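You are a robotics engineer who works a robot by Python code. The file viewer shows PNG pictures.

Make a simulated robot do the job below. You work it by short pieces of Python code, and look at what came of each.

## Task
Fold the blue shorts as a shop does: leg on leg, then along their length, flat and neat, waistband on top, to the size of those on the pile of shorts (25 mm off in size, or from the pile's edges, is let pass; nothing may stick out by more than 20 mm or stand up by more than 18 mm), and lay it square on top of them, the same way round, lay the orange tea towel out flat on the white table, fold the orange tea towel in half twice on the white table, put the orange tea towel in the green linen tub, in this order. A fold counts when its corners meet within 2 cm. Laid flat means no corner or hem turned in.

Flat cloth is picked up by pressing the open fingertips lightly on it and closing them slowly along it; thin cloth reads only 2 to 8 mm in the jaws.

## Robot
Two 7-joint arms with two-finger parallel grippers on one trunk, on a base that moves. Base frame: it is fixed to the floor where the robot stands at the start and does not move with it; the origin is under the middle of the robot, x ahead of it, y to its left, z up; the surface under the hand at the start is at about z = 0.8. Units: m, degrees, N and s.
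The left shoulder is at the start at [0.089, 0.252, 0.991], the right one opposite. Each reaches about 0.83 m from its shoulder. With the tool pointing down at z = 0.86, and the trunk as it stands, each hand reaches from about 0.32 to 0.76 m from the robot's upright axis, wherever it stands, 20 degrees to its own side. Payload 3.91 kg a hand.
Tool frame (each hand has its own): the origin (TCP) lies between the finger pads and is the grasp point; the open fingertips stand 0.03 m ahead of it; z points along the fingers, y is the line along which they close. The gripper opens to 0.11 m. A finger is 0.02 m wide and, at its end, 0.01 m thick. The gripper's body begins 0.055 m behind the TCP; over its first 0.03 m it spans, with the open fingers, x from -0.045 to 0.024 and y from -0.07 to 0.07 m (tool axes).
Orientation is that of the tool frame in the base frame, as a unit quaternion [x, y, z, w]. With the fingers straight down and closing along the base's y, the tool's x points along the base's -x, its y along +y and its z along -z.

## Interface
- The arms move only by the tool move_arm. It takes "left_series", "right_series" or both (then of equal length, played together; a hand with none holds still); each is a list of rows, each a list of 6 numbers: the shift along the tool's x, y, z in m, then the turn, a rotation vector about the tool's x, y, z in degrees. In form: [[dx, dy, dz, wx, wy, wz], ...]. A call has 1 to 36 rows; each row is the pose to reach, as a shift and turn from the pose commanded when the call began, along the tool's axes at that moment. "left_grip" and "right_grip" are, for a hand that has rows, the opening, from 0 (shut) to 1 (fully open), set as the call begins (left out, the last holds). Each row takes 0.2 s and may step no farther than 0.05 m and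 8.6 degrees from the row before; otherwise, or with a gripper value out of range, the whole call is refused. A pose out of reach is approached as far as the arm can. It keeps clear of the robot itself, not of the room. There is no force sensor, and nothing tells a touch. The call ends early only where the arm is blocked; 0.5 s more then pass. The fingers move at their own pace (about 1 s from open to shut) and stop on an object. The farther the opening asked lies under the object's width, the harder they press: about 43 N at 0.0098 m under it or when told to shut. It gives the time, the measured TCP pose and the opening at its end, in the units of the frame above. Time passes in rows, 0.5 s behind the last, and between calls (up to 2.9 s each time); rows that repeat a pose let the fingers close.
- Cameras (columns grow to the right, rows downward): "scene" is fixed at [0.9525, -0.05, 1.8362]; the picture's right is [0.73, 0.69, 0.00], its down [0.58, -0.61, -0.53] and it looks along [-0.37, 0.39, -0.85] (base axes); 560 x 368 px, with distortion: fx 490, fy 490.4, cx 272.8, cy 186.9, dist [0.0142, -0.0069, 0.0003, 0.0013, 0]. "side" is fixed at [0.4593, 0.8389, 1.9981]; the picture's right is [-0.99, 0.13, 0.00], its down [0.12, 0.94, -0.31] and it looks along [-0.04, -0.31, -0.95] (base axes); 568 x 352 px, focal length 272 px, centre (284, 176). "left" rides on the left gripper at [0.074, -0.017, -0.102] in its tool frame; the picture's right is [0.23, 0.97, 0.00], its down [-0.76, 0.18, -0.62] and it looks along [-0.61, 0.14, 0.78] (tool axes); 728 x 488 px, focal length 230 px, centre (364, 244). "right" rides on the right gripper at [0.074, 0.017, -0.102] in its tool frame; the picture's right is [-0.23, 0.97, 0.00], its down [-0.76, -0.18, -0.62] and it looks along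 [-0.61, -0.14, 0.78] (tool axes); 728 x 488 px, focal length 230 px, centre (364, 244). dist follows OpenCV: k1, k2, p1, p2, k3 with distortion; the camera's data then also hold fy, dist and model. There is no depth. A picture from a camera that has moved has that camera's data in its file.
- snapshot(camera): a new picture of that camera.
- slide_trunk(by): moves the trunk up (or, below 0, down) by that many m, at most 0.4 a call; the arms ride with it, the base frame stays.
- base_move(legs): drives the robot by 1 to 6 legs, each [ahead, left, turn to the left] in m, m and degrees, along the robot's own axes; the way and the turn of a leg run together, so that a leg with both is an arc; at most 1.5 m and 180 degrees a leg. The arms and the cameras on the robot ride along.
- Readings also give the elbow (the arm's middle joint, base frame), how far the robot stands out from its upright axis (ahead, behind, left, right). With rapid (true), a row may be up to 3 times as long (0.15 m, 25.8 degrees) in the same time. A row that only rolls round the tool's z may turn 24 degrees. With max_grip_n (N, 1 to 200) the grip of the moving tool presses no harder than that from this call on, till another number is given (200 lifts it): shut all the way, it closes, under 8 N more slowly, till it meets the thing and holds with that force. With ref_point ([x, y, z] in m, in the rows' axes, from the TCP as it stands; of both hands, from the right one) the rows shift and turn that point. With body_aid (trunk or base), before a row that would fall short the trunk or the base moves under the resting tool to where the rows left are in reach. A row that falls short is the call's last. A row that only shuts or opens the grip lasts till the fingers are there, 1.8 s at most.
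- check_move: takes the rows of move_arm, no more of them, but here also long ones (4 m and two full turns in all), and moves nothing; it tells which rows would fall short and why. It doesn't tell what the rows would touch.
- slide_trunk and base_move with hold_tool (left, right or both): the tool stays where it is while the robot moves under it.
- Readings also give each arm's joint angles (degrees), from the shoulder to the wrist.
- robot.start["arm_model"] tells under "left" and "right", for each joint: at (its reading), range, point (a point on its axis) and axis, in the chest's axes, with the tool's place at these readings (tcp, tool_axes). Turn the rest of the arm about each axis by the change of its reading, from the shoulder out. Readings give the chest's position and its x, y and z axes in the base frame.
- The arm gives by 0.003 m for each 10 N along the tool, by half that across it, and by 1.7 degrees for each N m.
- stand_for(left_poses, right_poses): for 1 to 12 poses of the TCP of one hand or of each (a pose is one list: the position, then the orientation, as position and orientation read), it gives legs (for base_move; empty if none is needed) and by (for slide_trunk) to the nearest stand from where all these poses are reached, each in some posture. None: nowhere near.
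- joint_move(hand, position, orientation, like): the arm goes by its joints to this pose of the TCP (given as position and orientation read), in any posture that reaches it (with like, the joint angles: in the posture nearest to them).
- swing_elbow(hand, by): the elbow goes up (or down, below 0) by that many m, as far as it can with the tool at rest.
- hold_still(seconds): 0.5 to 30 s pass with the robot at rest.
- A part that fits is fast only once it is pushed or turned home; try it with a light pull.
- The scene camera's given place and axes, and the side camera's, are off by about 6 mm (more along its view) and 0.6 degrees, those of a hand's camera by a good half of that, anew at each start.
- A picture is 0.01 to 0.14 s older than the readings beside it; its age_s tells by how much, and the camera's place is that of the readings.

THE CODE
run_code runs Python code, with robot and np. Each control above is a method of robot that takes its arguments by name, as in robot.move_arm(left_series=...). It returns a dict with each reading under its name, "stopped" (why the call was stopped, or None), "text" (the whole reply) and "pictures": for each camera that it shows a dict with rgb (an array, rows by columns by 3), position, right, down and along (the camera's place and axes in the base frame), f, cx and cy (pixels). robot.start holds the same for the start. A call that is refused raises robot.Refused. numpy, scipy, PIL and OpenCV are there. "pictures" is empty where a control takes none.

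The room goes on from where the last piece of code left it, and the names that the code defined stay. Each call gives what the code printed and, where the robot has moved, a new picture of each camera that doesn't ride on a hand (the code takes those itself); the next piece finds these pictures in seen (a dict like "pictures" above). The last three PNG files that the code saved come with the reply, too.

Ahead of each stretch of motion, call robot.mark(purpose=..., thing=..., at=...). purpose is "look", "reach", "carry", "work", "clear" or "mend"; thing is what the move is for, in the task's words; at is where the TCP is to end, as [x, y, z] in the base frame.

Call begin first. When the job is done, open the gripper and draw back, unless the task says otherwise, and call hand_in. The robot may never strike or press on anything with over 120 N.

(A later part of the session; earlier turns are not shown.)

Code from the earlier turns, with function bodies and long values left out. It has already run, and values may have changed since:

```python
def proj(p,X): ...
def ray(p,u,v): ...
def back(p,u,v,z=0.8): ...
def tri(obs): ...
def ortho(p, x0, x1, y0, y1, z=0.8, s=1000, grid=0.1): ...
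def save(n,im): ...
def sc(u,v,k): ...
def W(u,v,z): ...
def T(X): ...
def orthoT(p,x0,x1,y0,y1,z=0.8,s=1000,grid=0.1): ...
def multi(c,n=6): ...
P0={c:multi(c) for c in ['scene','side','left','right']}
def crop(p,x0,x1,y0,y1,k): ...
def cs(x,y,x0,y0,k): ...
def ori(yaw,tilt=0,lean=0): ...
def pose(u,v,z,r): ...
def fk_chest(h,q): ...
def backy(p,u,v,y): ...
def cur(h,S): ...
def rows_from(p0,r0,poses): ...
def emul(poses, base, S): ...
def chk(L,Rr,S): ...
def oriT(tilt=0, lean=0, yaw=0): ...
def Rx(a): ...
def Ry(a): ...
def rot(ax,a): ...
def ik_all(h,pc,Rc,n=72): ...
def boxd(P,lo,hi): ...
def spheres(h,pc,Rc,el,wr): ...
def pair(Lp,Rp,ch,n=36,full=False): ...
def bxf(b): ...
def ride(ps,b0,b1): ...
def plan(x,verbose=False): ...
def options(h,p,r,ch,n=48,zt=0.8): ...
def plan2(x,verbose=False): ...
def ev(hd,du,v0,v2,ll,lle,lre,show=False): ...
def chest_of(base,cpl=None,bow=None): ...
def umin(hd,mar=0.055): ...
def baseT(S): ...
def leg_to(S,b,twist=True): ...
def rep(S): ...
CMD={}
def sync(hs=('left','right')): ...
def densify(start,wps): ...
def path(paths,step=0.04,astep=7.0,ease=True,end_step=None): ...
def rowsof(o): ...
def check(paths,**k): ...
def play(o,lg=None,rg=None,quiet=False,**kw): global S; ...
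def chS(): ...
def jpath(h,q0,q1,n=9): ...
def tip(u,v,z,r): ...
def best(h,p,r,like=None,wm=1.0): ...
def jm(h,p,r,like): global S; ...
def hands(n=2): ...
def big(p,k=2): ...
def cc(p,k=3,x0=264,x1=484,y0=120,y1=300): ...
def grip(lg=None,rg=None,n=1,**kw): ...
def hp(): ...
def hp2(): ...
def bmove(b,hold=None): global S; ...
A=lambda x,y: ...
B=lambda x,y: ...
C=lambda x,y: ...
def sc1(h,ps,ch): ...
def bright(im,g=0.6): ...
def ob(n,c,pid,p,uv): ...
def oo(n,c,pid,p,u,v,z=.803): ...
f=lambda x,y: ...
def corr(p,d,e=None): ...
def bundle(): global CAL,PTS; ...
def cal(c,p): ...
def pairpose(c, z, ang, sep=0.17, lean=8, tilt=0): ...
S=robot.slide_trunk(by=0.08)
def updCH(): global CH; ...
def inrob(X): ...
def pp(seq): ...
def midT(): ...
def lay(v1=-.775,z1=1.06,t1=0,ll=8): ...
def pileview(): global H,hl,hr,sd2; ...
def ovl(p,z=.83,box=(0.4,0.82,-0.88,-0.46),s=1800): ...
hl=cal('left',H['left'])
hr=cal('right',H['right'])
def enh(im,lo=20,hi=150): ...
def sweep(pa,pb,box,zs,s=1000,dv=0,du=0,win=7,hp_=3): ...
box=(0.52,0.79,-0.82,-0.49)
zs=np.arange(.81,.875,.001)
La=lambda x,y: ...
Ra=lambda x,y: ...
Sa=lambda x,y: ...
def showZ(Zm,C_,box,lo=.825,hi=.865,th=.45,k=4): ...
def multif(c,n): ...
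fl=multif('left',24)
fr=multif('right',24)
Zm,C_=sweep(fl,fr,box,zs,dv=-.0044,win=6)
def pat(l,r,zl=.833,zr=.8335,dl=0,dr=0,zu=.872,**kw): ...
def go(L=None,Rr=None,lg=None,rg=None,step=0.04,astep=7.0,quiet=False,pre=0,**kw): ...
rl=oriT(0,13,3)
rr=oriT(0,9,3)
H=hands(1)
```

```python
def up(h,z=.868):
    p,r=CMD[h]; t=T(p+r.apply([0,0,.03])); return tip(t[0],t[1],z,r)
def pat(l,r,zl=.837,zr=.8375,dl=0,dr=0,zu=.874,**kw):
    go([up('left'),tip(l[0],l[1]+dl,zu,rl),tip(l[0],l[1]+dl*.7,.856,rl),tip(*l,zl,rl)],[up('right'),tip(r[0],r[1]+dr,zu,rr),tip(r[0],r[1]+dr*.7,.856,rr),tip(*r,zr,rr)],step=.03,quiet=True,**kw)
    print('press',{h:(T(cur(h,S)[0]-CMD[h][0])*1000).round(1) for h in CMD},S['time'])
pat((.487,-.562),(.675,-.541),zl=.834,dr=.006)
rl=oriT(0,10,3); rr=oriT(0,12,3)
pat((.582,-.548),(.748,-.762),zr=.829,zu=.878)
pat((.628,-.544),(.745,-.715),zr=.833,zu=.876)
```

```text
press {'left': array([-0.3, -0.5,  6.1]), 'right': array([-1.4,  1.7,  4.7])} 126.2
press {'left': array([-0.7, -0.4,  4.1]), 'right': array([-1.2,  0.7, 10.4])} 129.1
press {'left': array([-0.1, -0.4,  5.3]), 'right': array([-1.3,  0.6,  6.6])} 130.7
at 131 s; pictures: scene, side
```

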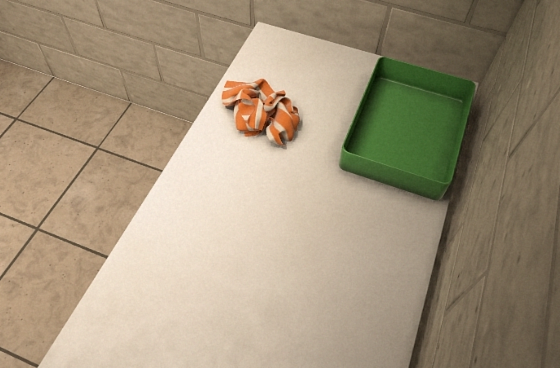

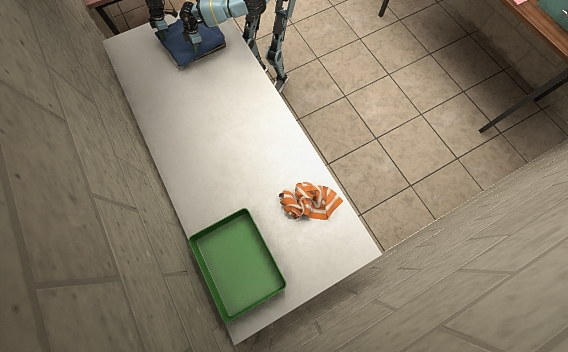

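```python
robot.mark(purpose='clear',thing='blue shorts',at=list(W(.6,-.62,.99)))
go([up('left',.875),tip(.55,-.60,.955,oriT(0,4,3))],[up('right',.875),tip(.725,-.66,.955,oriT(0,0,3))])
fl=multif('left',24); fr=multif('right',24); pileview()
save('c.png',np.hstack([ovl(hl,.845),ovl(hr,.845)]))
box=(0.50,0.79,-0.82,-0.49)
best_=max([(sweep(fl,fr,box,zs[::2],dv=dv)[1][80:220,60:260].mean(),dv) for dv in np.arange(-.007,.002,.0007)]); print(best_)
Zm,C_=sweep(fl,fr,box,zs,dv=best_[1],win=6); save('b.png',showZ(Zm,C_,box,th=.33))
```

```text
t 132.3 stopped None base [ 0.102 -0.807 31.5  ]
left [ 0.5484 -0.6002  0.9855] z-ax [ 0.07  0.01 -1.  ] y-ax [-0.06  1.    0.  ] w 0.0000 q [126.5, 3.3, -96.1, 84.2, 97.1, -83.3, 52.1] el [ 0.31 -0.39  1.19]
right [ 0.7242 -0.6596  0.985 ] z-ax [ 0.  0. -1.] y-ax [-0.05  1.    0.  ] w 0.0000 q [133.4, 28.2, -112.7, 74.5, -71.6, 80.5, -109.5] el [ 0.61 -0.94  1.22]
left joints allow a turn about the tool's z of: [220.0, -120.0] | right joints allow a turn about the tool's z of: [290.0, -60.0] chest 1.1479
err mm {'left': array([ 0.5, -0.1,  0.6]), 'right': array([-0.8,  0.4, -0. ])} 6 rows
(np.float32(0.3759094), np.float64(-0.0034999999999999996))
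at 132 s; pictures: scene, side, a.png, c.png, b.png
```

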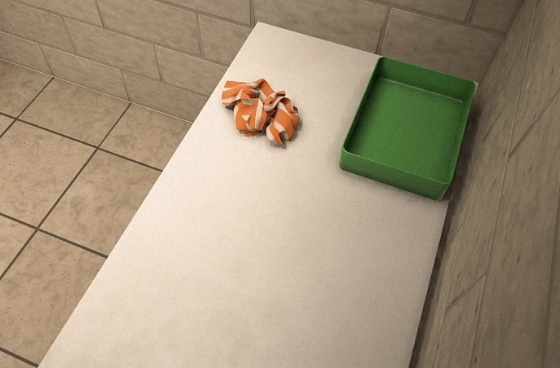

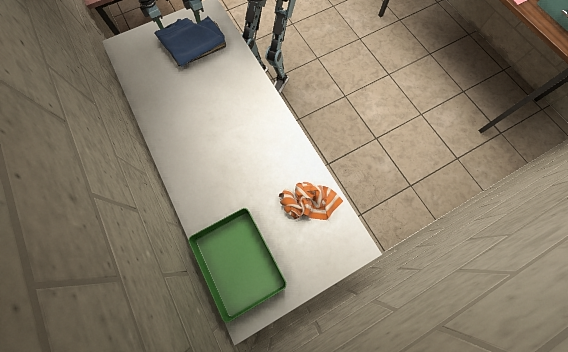

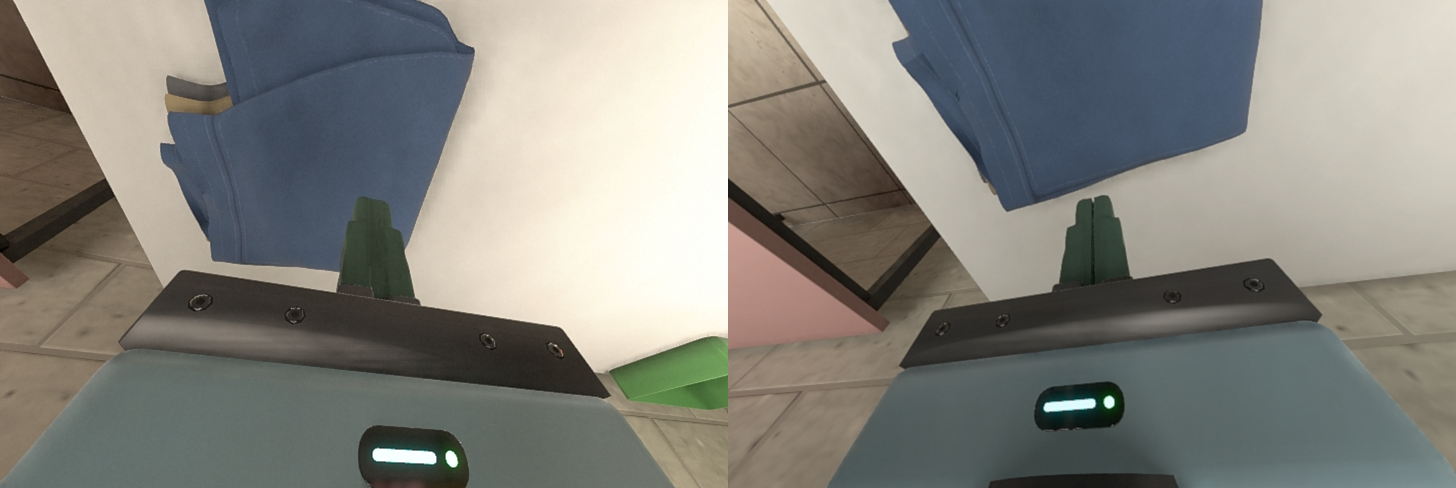

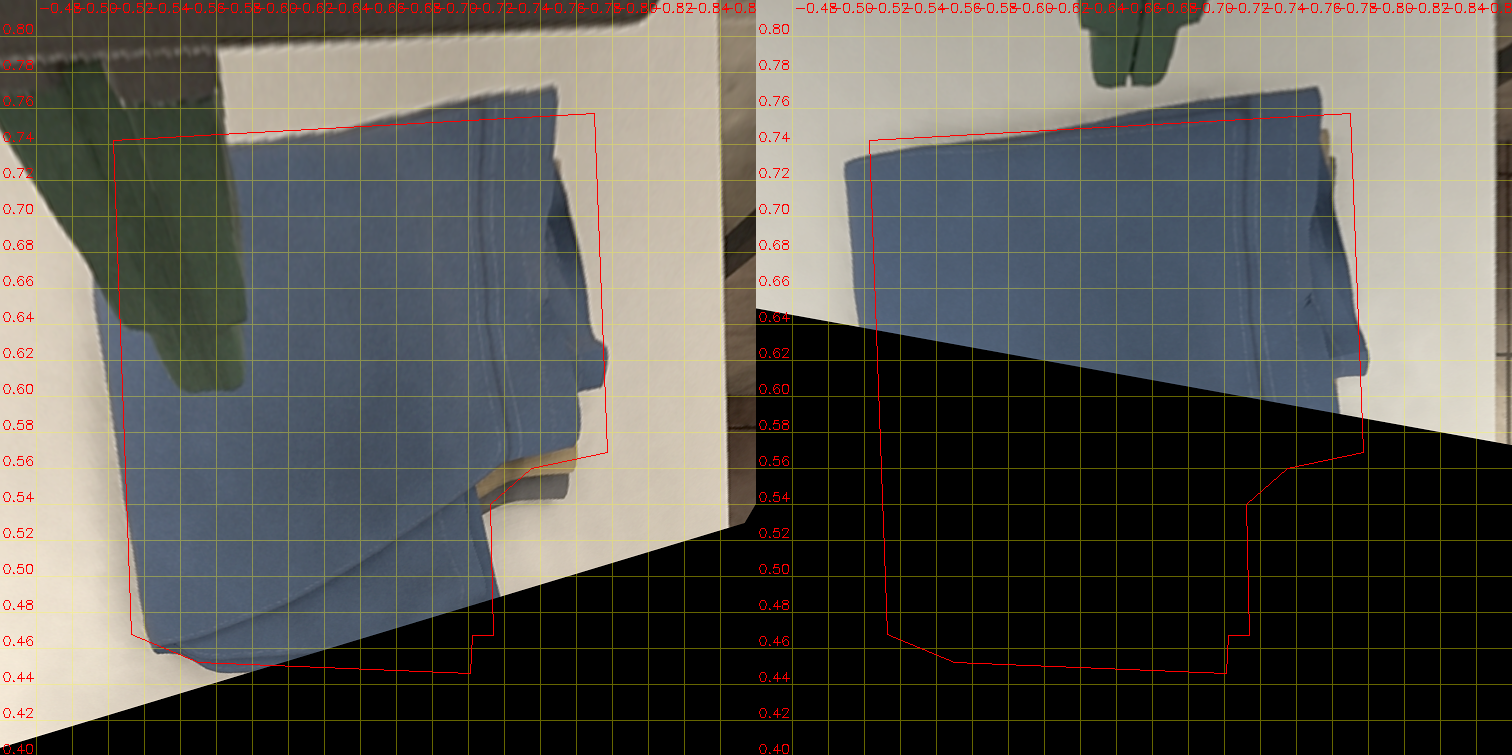

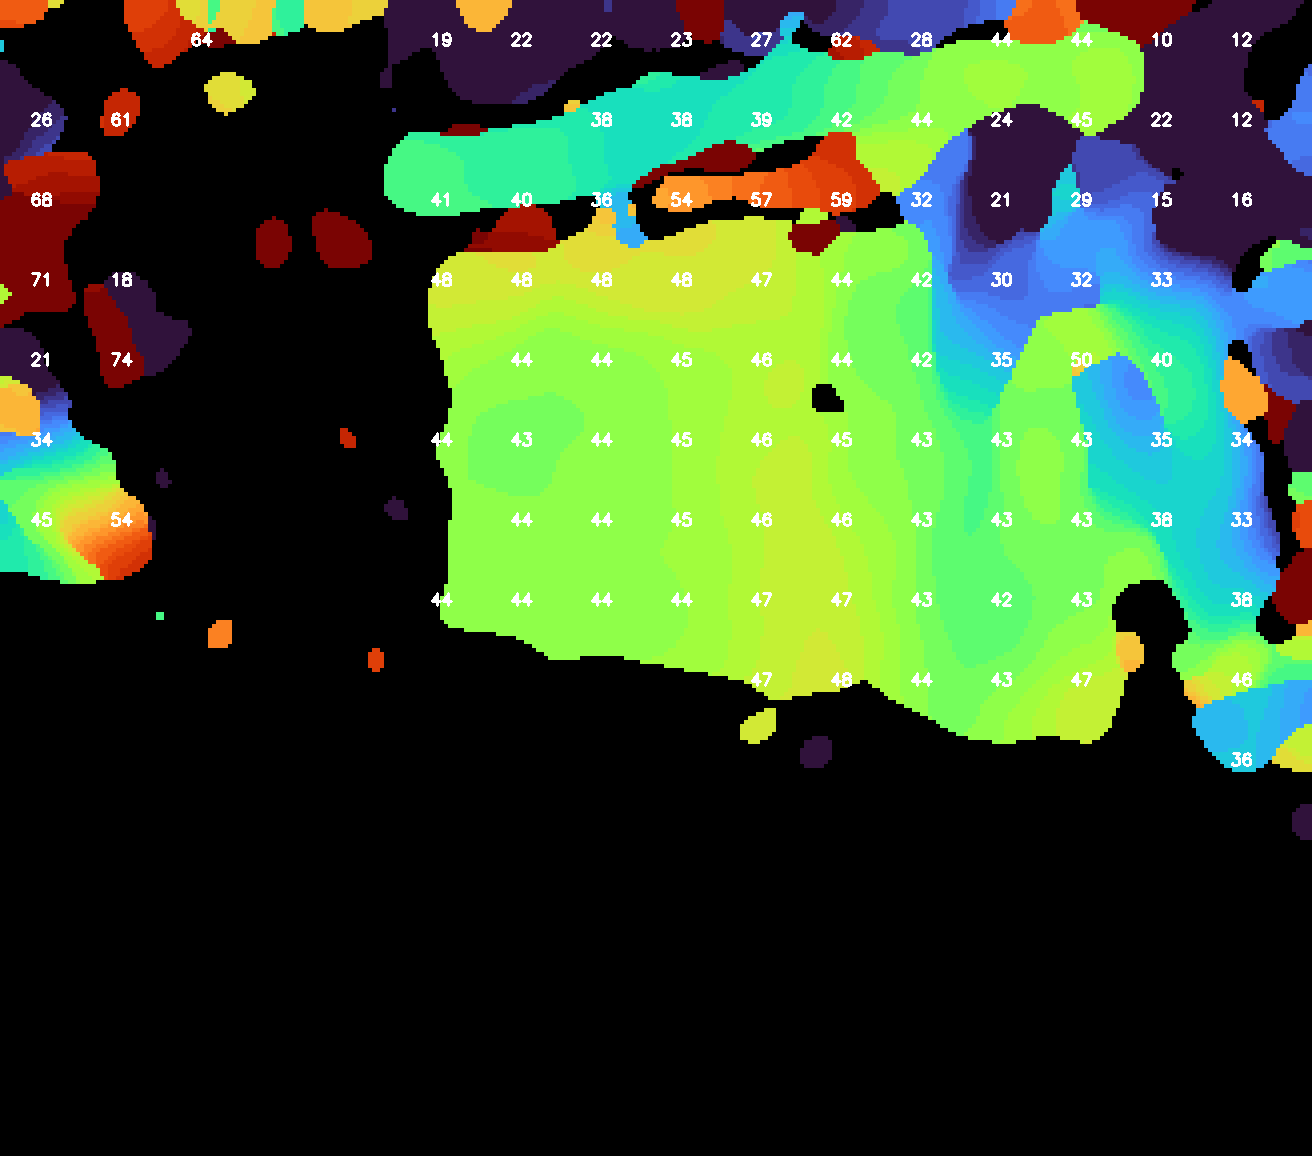

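```python
rl=oriT(0,20,3); rr=oriT(0,12,3)
robot.mark(purpose='work',thing='blue shorts: square them on the pile',at=list(W(.74,-.77,.868)))
go([tip(.69,-.542,.875,rl),tip(.70,-.54,.8412,rl)],[tip(.745,-.745,.875,rr),tip(.748,-.752,.8385,rr)],step=.03)
```

```text
t 134.3 stopped None base [ 0.102 -0.807 31.5  ]
left [ 0.6888 -0.54    0.8715] z-ax [ 0.34  0.02 -0.94] y-ax [-0.05  1.   -0.  ] w 0.0000 q [111.2, -7.5, -100.2, 47.8, 82.5, -62.1, 30.4] el [ 0.34 -0.45  1.11]
right [ 0.74   -0.7513  0.8702] z-ax [ 0.21  0.01 -0.98] y-ax [-0.05  1.    0.  ] w 0.0000 q [128.9, 42.2, -123.1, 93.7, -94.8, 62.5, -98.4] el [ 0.62 -1.02  1.18]
left joints allow a turn about the tool's z of: [200.0, -140.0] | right joints allow a turn about the tool's z of: [270.0, -70.0] chest 1.1489
err mm {'left': array([-0.9,  0.5,  2.1]), 'right': array([-1.7,  1. ,  2.4])} 8 rows
at 134 s; pictures: scene, side
```

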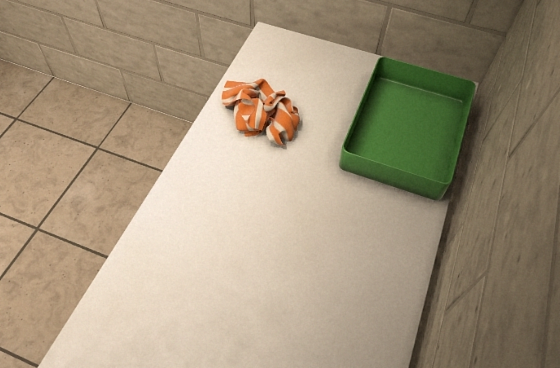

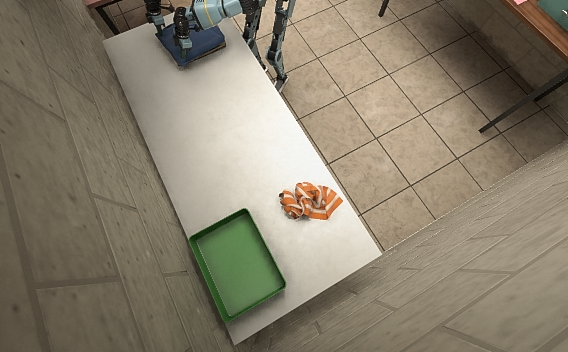

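```python
go([tip(.705,-.546,.8415,rl),tip(.7095,-.5525,.8415,rl)],[tip(.744,-.76,.839,rr),tip(.7395,-.768,.839,rr)],step=.006)
robot.mark(purpose='clear',thing='blue shorts',at=list(W(.6,-.6,1.0)))
go([up('left',.875),tip(.52,-.60,.975,oriT(0,4,3))],[up('right',.875),tip(.685,-.70,.975,oriT(0,-4,3))])
fl=multif('left',24); fr=multif('right',24); pileview()
save('c.png',np.hstack([ovl(hl,.843),ovl(hr,.843)]))
box=(0.46,0.79,-0.82,-0.49)
best_=max([(sweep(fl,fr,box,zs[::2],dv=dv)[1][80:220,60:260].mean(),dv) for dv in np.arange(-.007,.002,.0007)]); print(best_)
Zm,C_=sweep(fl,fr,box,zs,dv=best_[1],win=6); save('b.png',showZ(Zm,C_,box,th=.33))
```

```text
t 135.8 stopped None base [ 0.102 -0.807 31.5  ]
left [ 0.699  -0.5508  0.8714] z-ax [ 0.34  0.02 -0.94] y-ax [-0.06  1.    0.  ] w 0.0000 q [110.6, -11.2, -99.5, 42.1, 82.7, -62.6, 28.3] el [ 0.34 -0.47  1.1 ]
right [ 0.7325 -0.7665  0.8699] z-ax [ 0.21  0.02 -0.98] y-ax [-0.05  1.    0.01] w 0.0000 q [129.8, 45.1, -123.7, 97.5, -96.3, 62.6, -97.2] el [ 0.61 -1.04  1.18]
left joints allow a turn about the tool's z of: [200.0, -140.0] | right joints allow a turn about the tool's z of: [270.0, -70.0] chest 1.1487
err mm {'left': array([-0.3,  2.2,  1.7]), 'right': array([-0.8,  1.8,  1.6])} 5 rows
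t 138.1 stopped None base [ 0.102 -0.807 31.5  ]
left [ 0.518  -0.6     1.0053] z-ax [ 0.07  0.01 -1.  ] y-ax [-0.06  1.    0.01] w 0.0000 q [128.1, 7.1, -94.2, 92.3, 98.0, -84.9, 56.4] el [ 0.3  -0.37  1.21]
right [ 0.6854 -0.6992  1.0043] z-ax [-0.06 -0.01 -1.  ] y-ax [-0.05  1.   -0.  ] w 0.0000 q [138.3, 35.6, -113.9, 87.5, -68.1, 81.7, -105.4] el [ 0.61 -0.99  1.24]
left joints allow a turn about the tool's z of: [220.0, -120.0] | right joints allow a turn about the tool's z of: [290.0, -70.0] chest 1.1491
err mm {'left': array([0.1, 0.1, 0.4]), 'right': array([-1.6,  0.7, -0.6])} 9 rows
(np.float32(0.51297146), np.float64(-0.0034999999999999996))
at 138 s; pictures: scene, side, a.png, c.png, b.png
```

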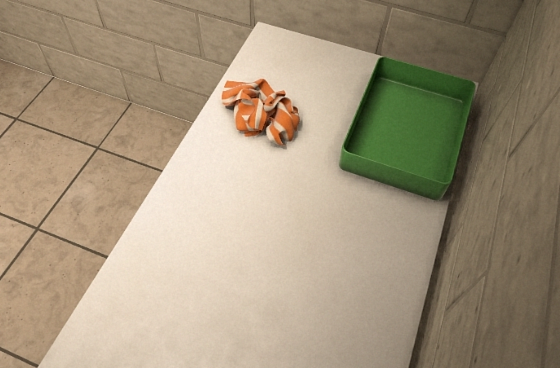

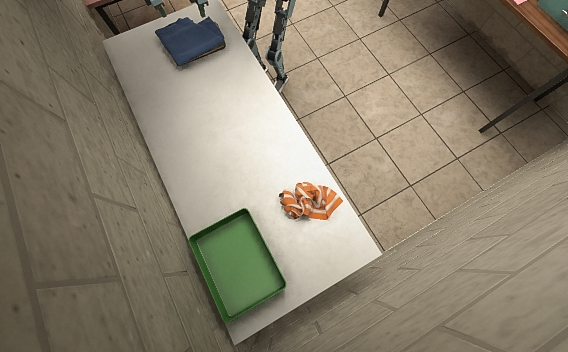

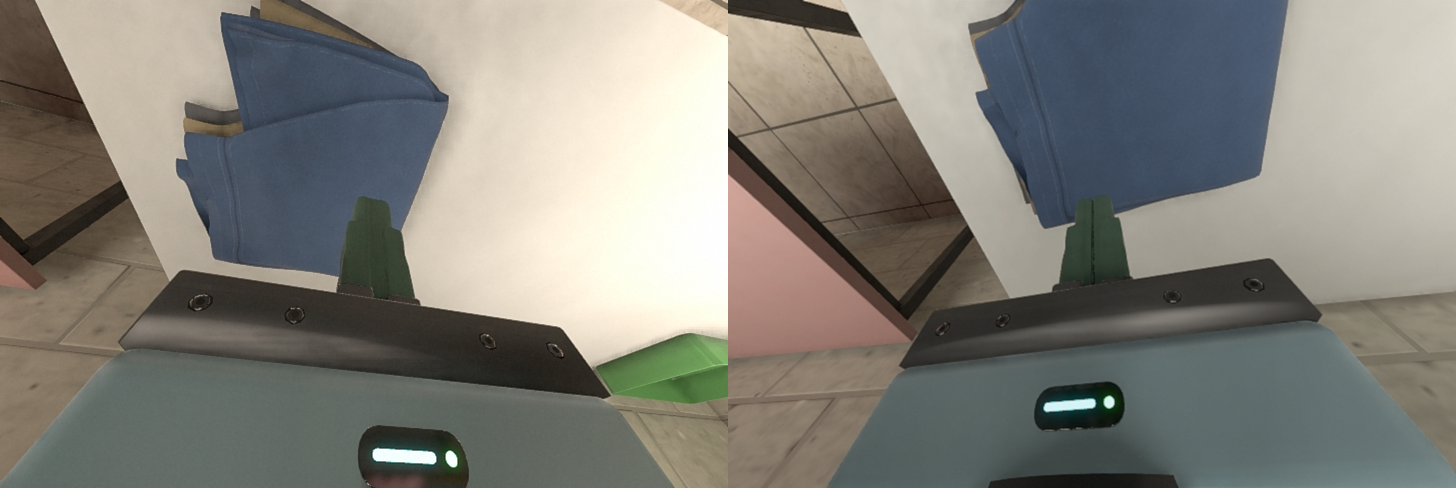

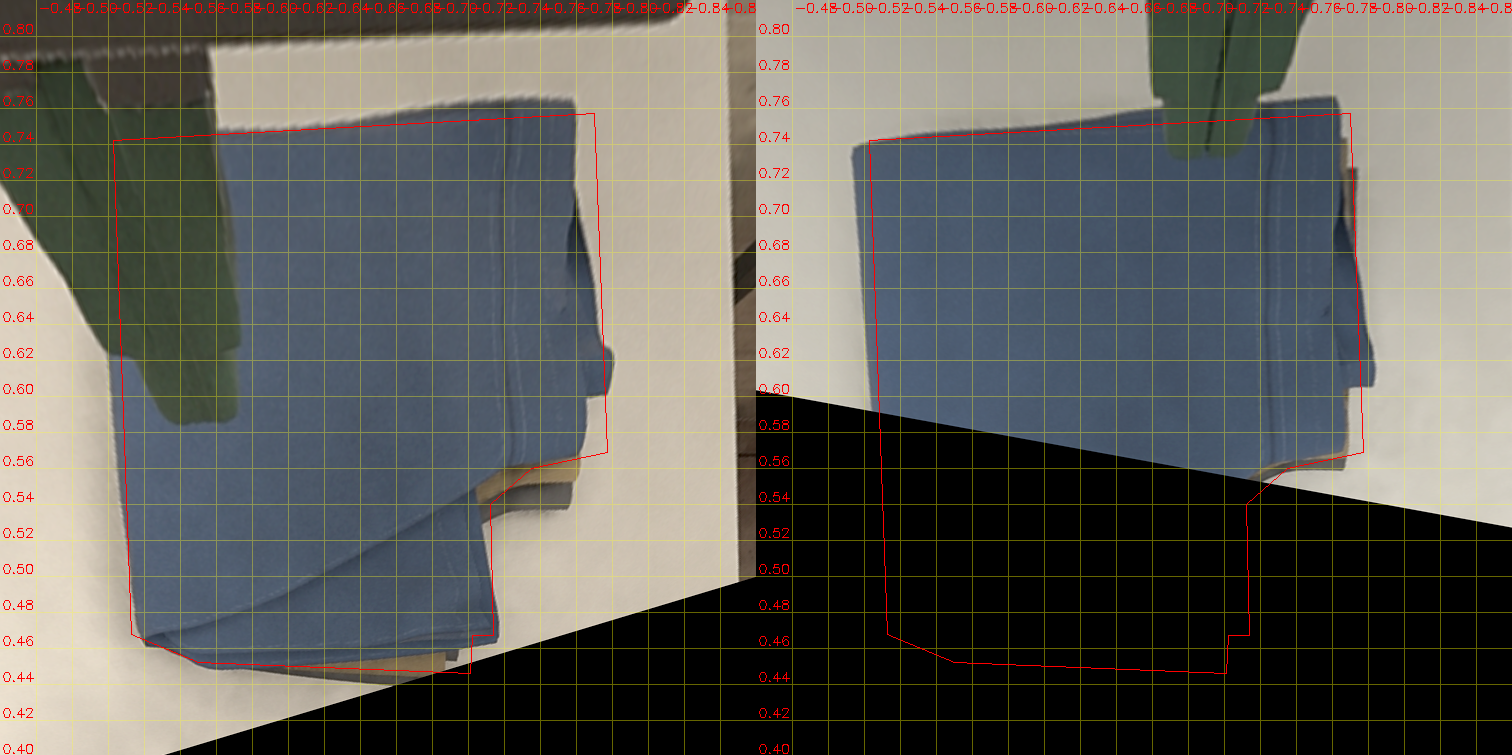

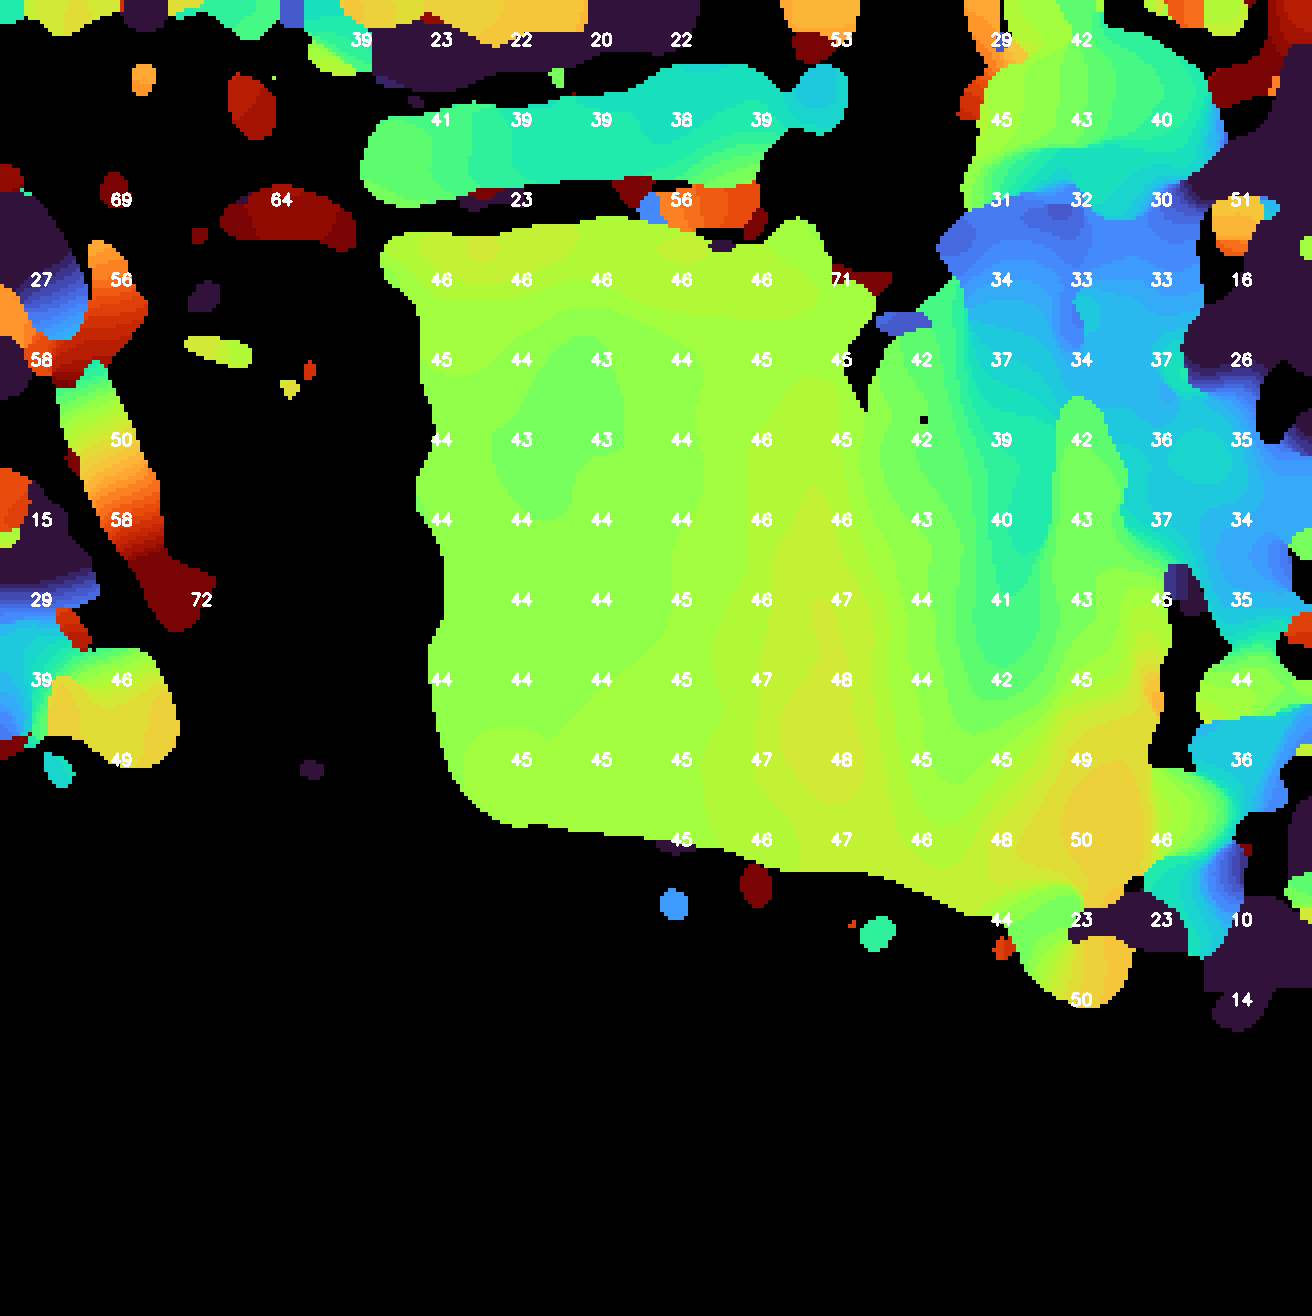

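```python
Hpile=(fl,fr)
sc2=cal('scene',multi('scene',8)); sd2=cal('side',multi('side',8))
save('a.png',crop(P0['left'],395,560,0,200,6))
save('b.png',np.hstack([crop(sc2,212,308,68,158,8),crop(sd2,270,352,160,250,8)]))
save('c.png',np.hstack([orthoT(p,0.34,0.66,0.28,0.58,z=.82,s=1700,grid=.05) for p in (sc2,sd2,cal('left',P0['left']))]))
```

```text
at 138 s; pictures: a.png, b.png, c.png
```

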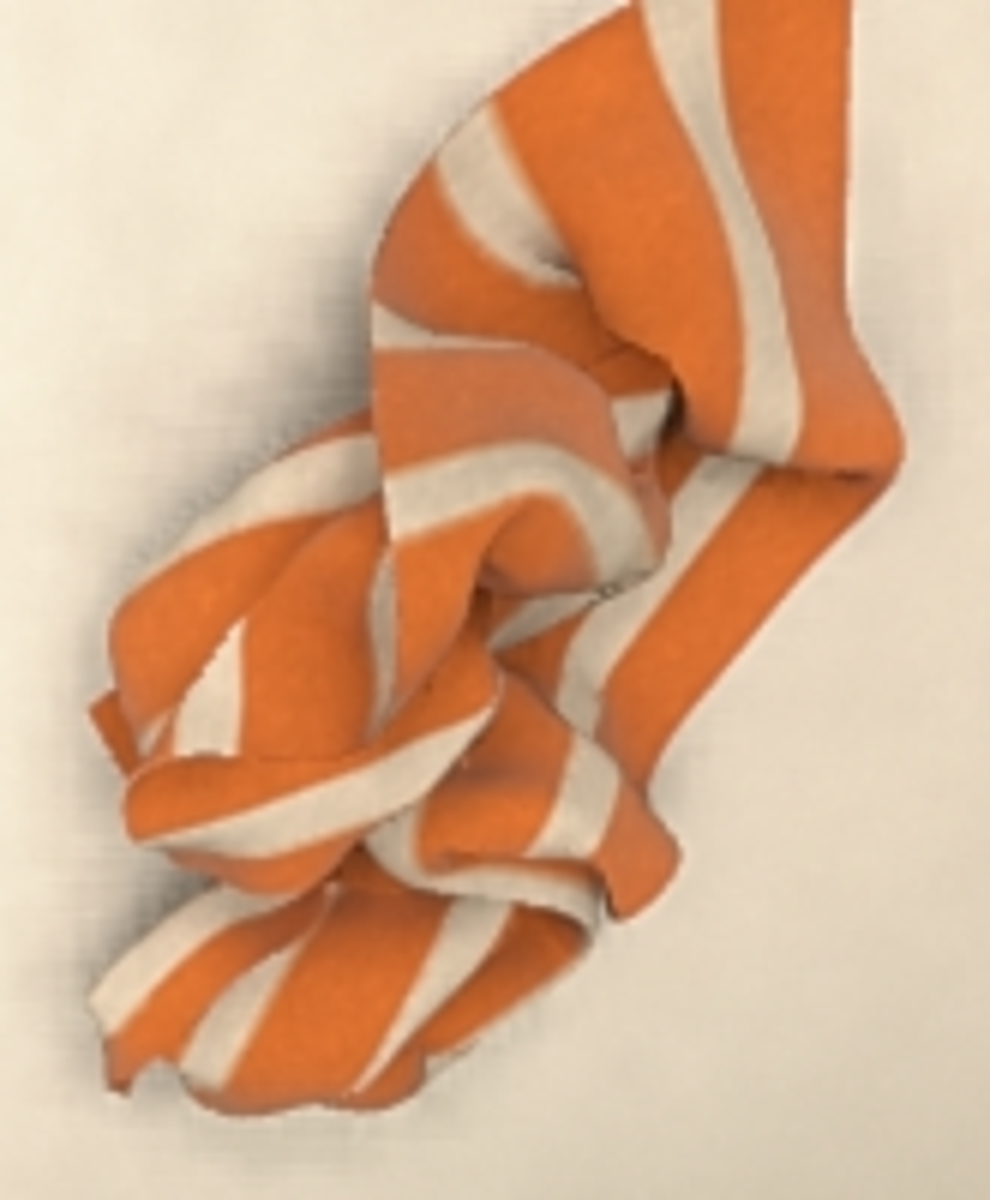

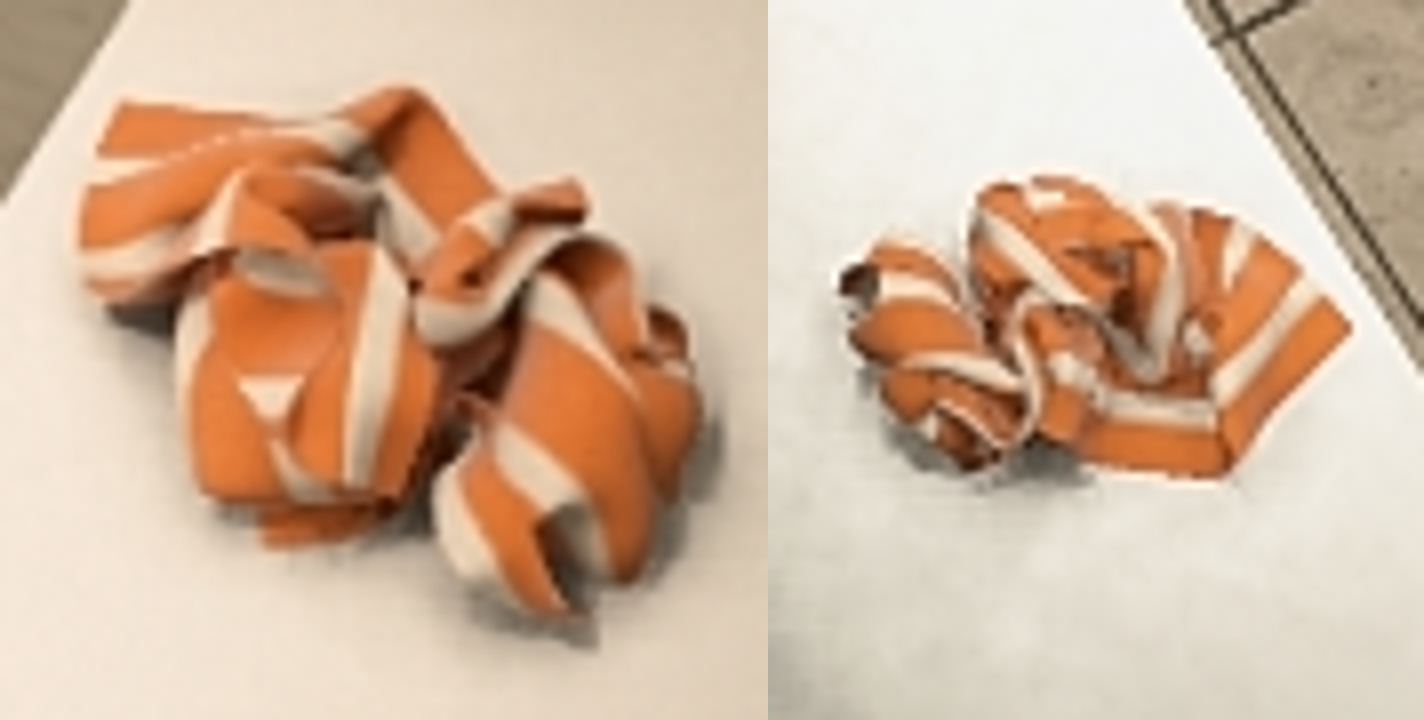

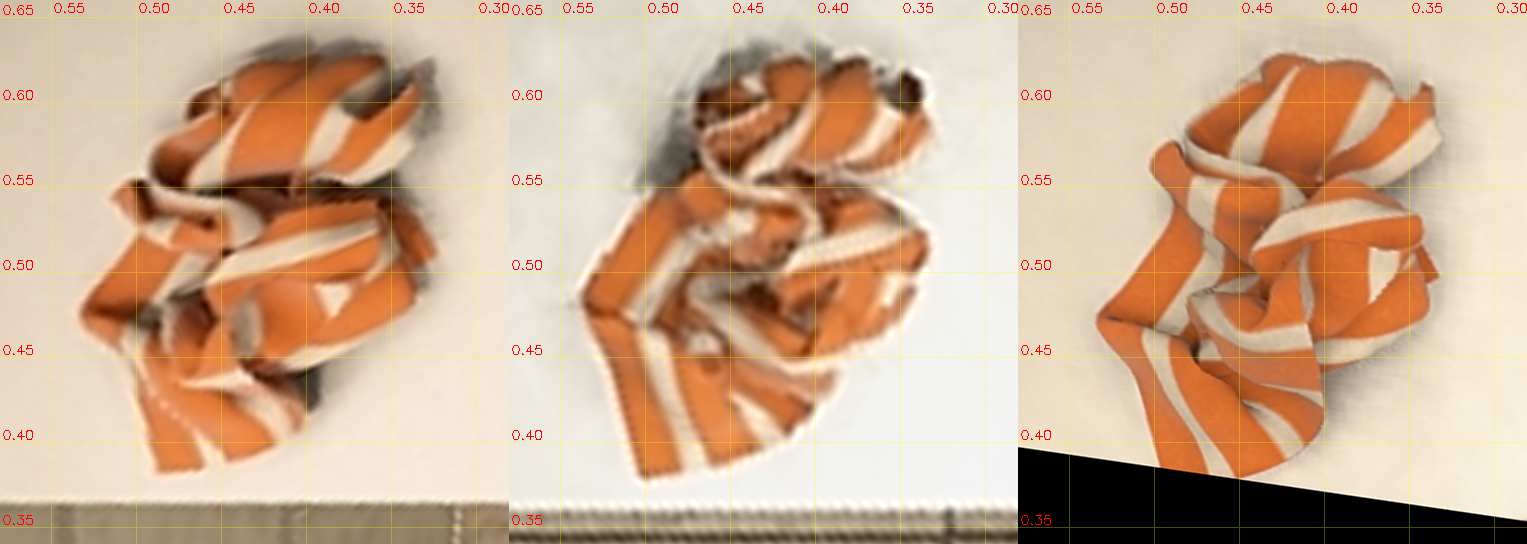

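```python
updCH(); res=[]
La_=tip(.39,.49,.80,oriT(0,0,-105)); Rb_=tip(.51,.335,.80,oriT(0,-5,-20))
for hd in [0,10,20,30,40]:
    for u0 in [-.15,-.1,-.05,0,.05]:
        for v0 in [.05,.15,.25,.32]:
            ch=chest_of((u0,v0,hd)); x=pair(La_,Rb_,ch,36,True); s2=pair(tip(.45,.5,1.15,oriT(0,0,-90)),tip(.5,.2,1.15,oriT(0,0,-90)),ch)
            res.append((round(min(x[0],s2),3),hd,u0,v0,round(x[0],3),round(s2,3),x[3]))
res.sort(key=lambda x:-x[0]); [print(x) for x in res[:14]]
```

```text
CH (np.float64(0.0467), np.float64(1.1491), np.float64(26.5)) umin 0.29026679319878435 0.20616887186121308
(np.float64(0.059), 20, 0.05, 0.32, np.float64(0.059), np.float64(0.059), array([0.27, 0.77, 1.02]))
(np.float64(0.059), 30, 0, 0.05, np.float64(0.059), np.float64(0.059), array([0.09, 0.57, 1.02]))
(np.float64(0.059), 30, 0.05, 0.25, np.float64(0.059), np.float64(0.059), array([0.19, 0.73, 1.02]))
(np.float64(0.055), 20, -0.05, 0.15, np.float64(0.059), np.float64(0.055), array([0.12, 0.65, 1.01]))
(np.float64(0.055), 20, 0, 0.32, np.float64(0.059), np.float64(0.055), array([0.23, 0.76, 1.02]))
(np.float64(0.055), 30, 0.05, 0.05, np.float64(0.059), np.float64(0.055), array([0.1 , 0.59, 1.02]))
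(np.float64(0.053), 0, -0.05, 0.32, np.float64(0.059), np.float64(0.053), array([0.25, 0.76, 1.  ]))
(np.float64(0.053), 10, -0.05, 0.25, np.float64(0.059), np.float64(0.053), array([0.19, 0.72, 1.  ]))
(np.float64(0.053), 30, 0, 0.25, np.float64(0.059), np.float64(0.053), array([0.17, 0.7 , 1.02]))
(np.float64(0.053), 40, 0.05, 0.15, np.float64(0.059), np.float64(0.053), array([0.12, 0.63, 1.  ]))
(np.float64(0.052), 10, 0.05, 0.15, np.float64(0.058), np.float64(0.052), array([0.16, 0.7 , 1.  ]))
(np.float64(0.052), 20, -0.05, 0.32, np.float64(0.059), np.float64(0.052), array([0.2 , 0.73, 1.03]))
(np.float64(0.052), 20, 0.05, 0.15, np.float64(0.059), np.float64(0.052), array([0.15, 0.69, 1.01]))
(np.float64(0.051), 10, -0.1, 0.32, np.float64(0.059), np.float64(0.051), array([0.19, 0.73, 1.02]))
at 138 s; pictures: none, as the robot has not moved
```

```python
robot.mark(purpose='reach',thing='orange tea towel',at=list(W(.39,.49,.83)))
bmove((0.0,.17,20))
H=hands(4); H8=H; hl=cal('left',H['left']); hr=cal('right',H['right'])
save('a.png',np.hstack([H['left']['rgb'],H['right']['rgb']]))
save('b.png',np.hstack([orthoT(p,0.34,0.66,0.28,0.58,z=.81,s=2500,grid=.05) for p in (hl,hr)]))
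sd2=cal('side',multi('side',8)); save('c.png',enh(crop(sd2,148,234,10,72,12),10,200))
```

```text
t 146.5 stopped None base [ 0.004  0.167 19.4  ]
left [0.4552 0.2751 1.0048] z-ax [ 0.07 -0.01 -1.  ] y-ax [0.15 0.99 0.  ] w 0.0000 q [128.1, 7.0, -94.2, 92.1, 98.1, -85.0, 56.3] el [0.29 0.54 1.2 ]
right [0.5984 0.1428 1.0041] z-ax [-0.06  0.01 -1.  ] y-ax [ 0.16  0.99 -0.  ] w 0.0000 q [138.3, 35.7, -114.0, 87.5, -68.1, 81.6, -105.4] el [ 0.46 -0.12  1.24]
 chest 1.1491
at 147 s; pictures: scene, side, a.png, b.png, c.png
```

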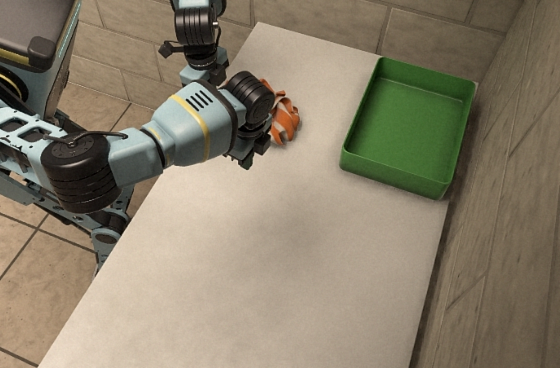

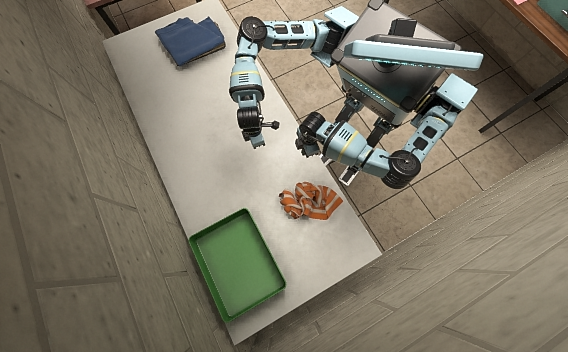

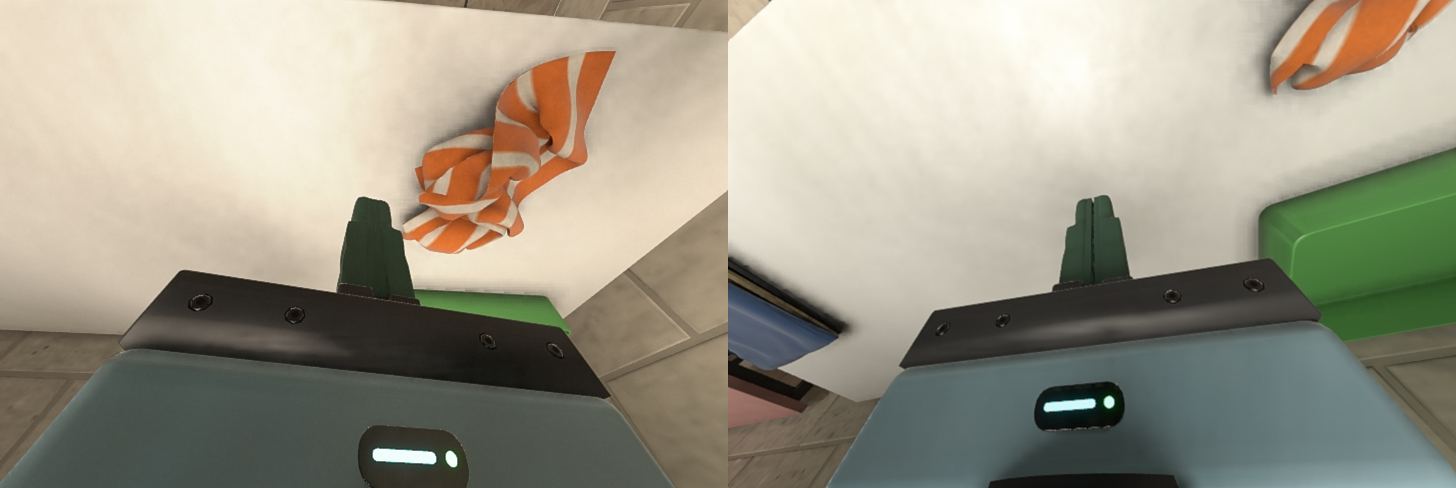

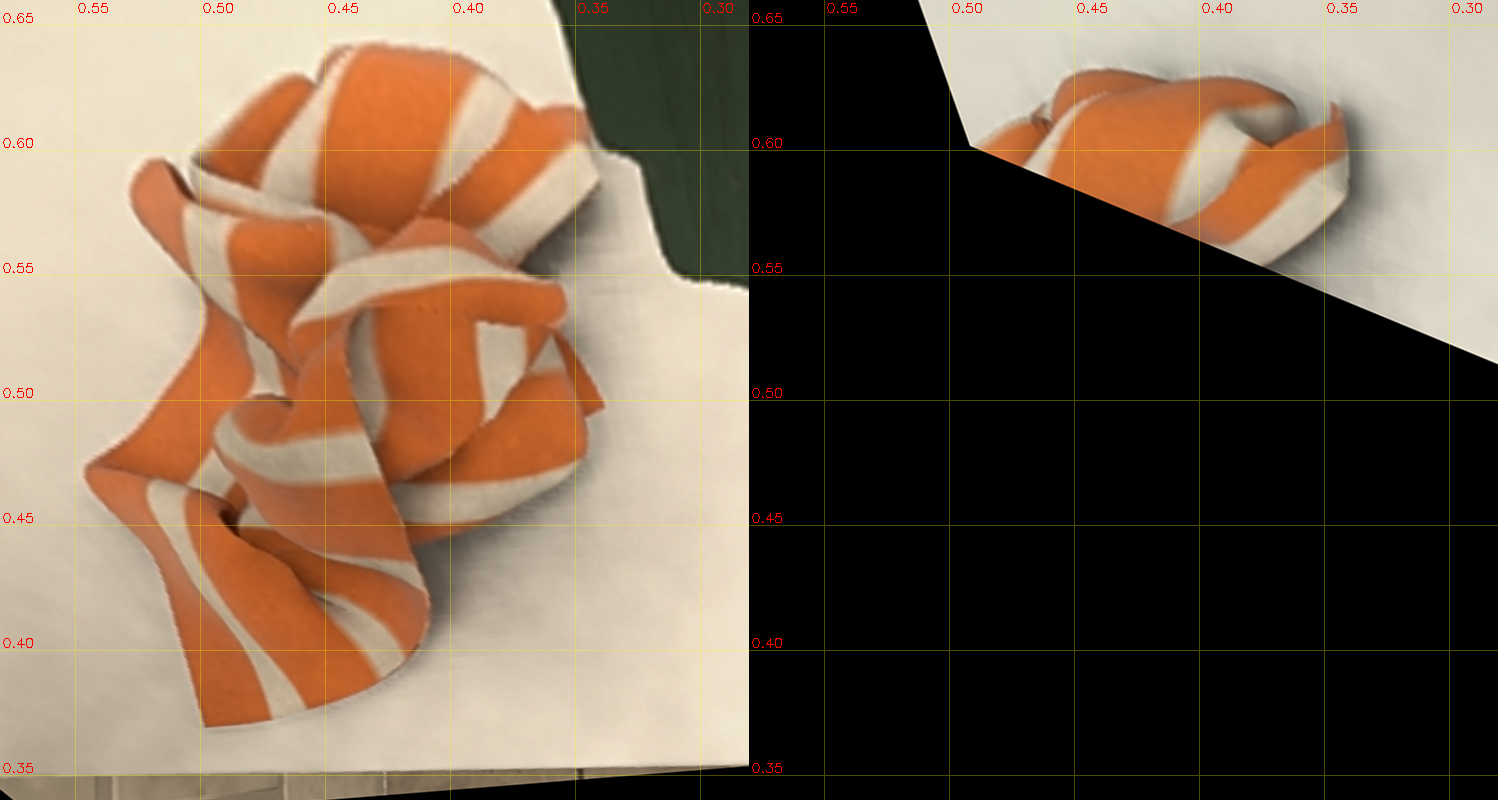

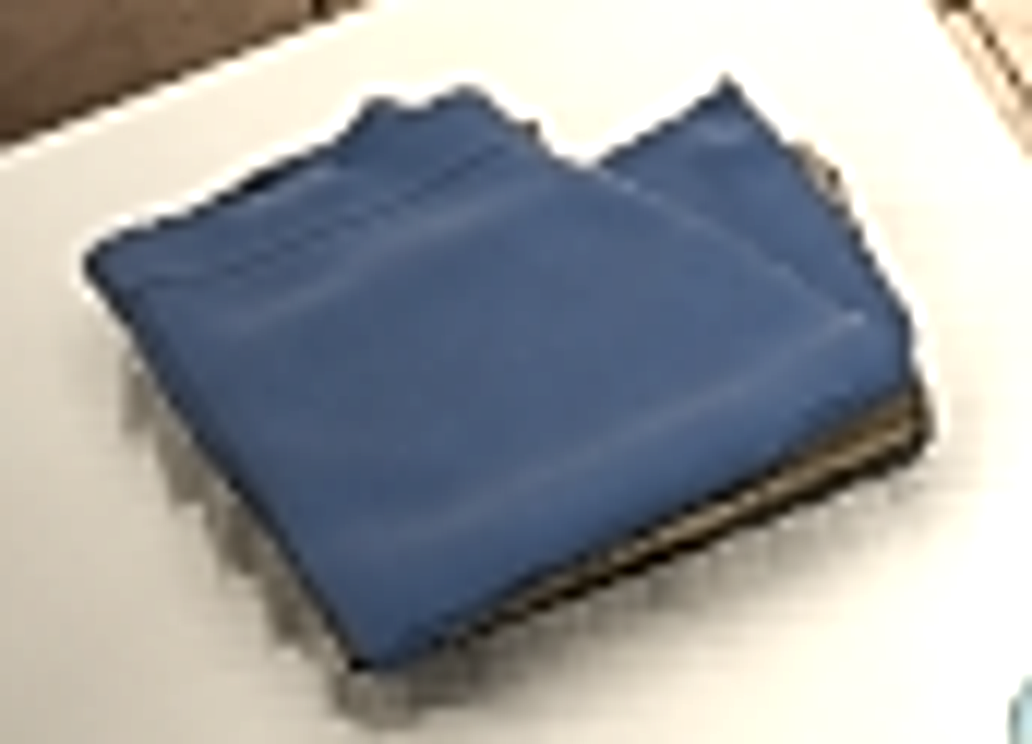

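```python
p=multi('left',12)
save('a.png',crop(p,395,625,40,265,6))
p=multi('right',8); save('b.png',enh(crop(p,0,130,250,380,8),0,180))
```

```text
at 147 s; pictures: a.png, b.png
```

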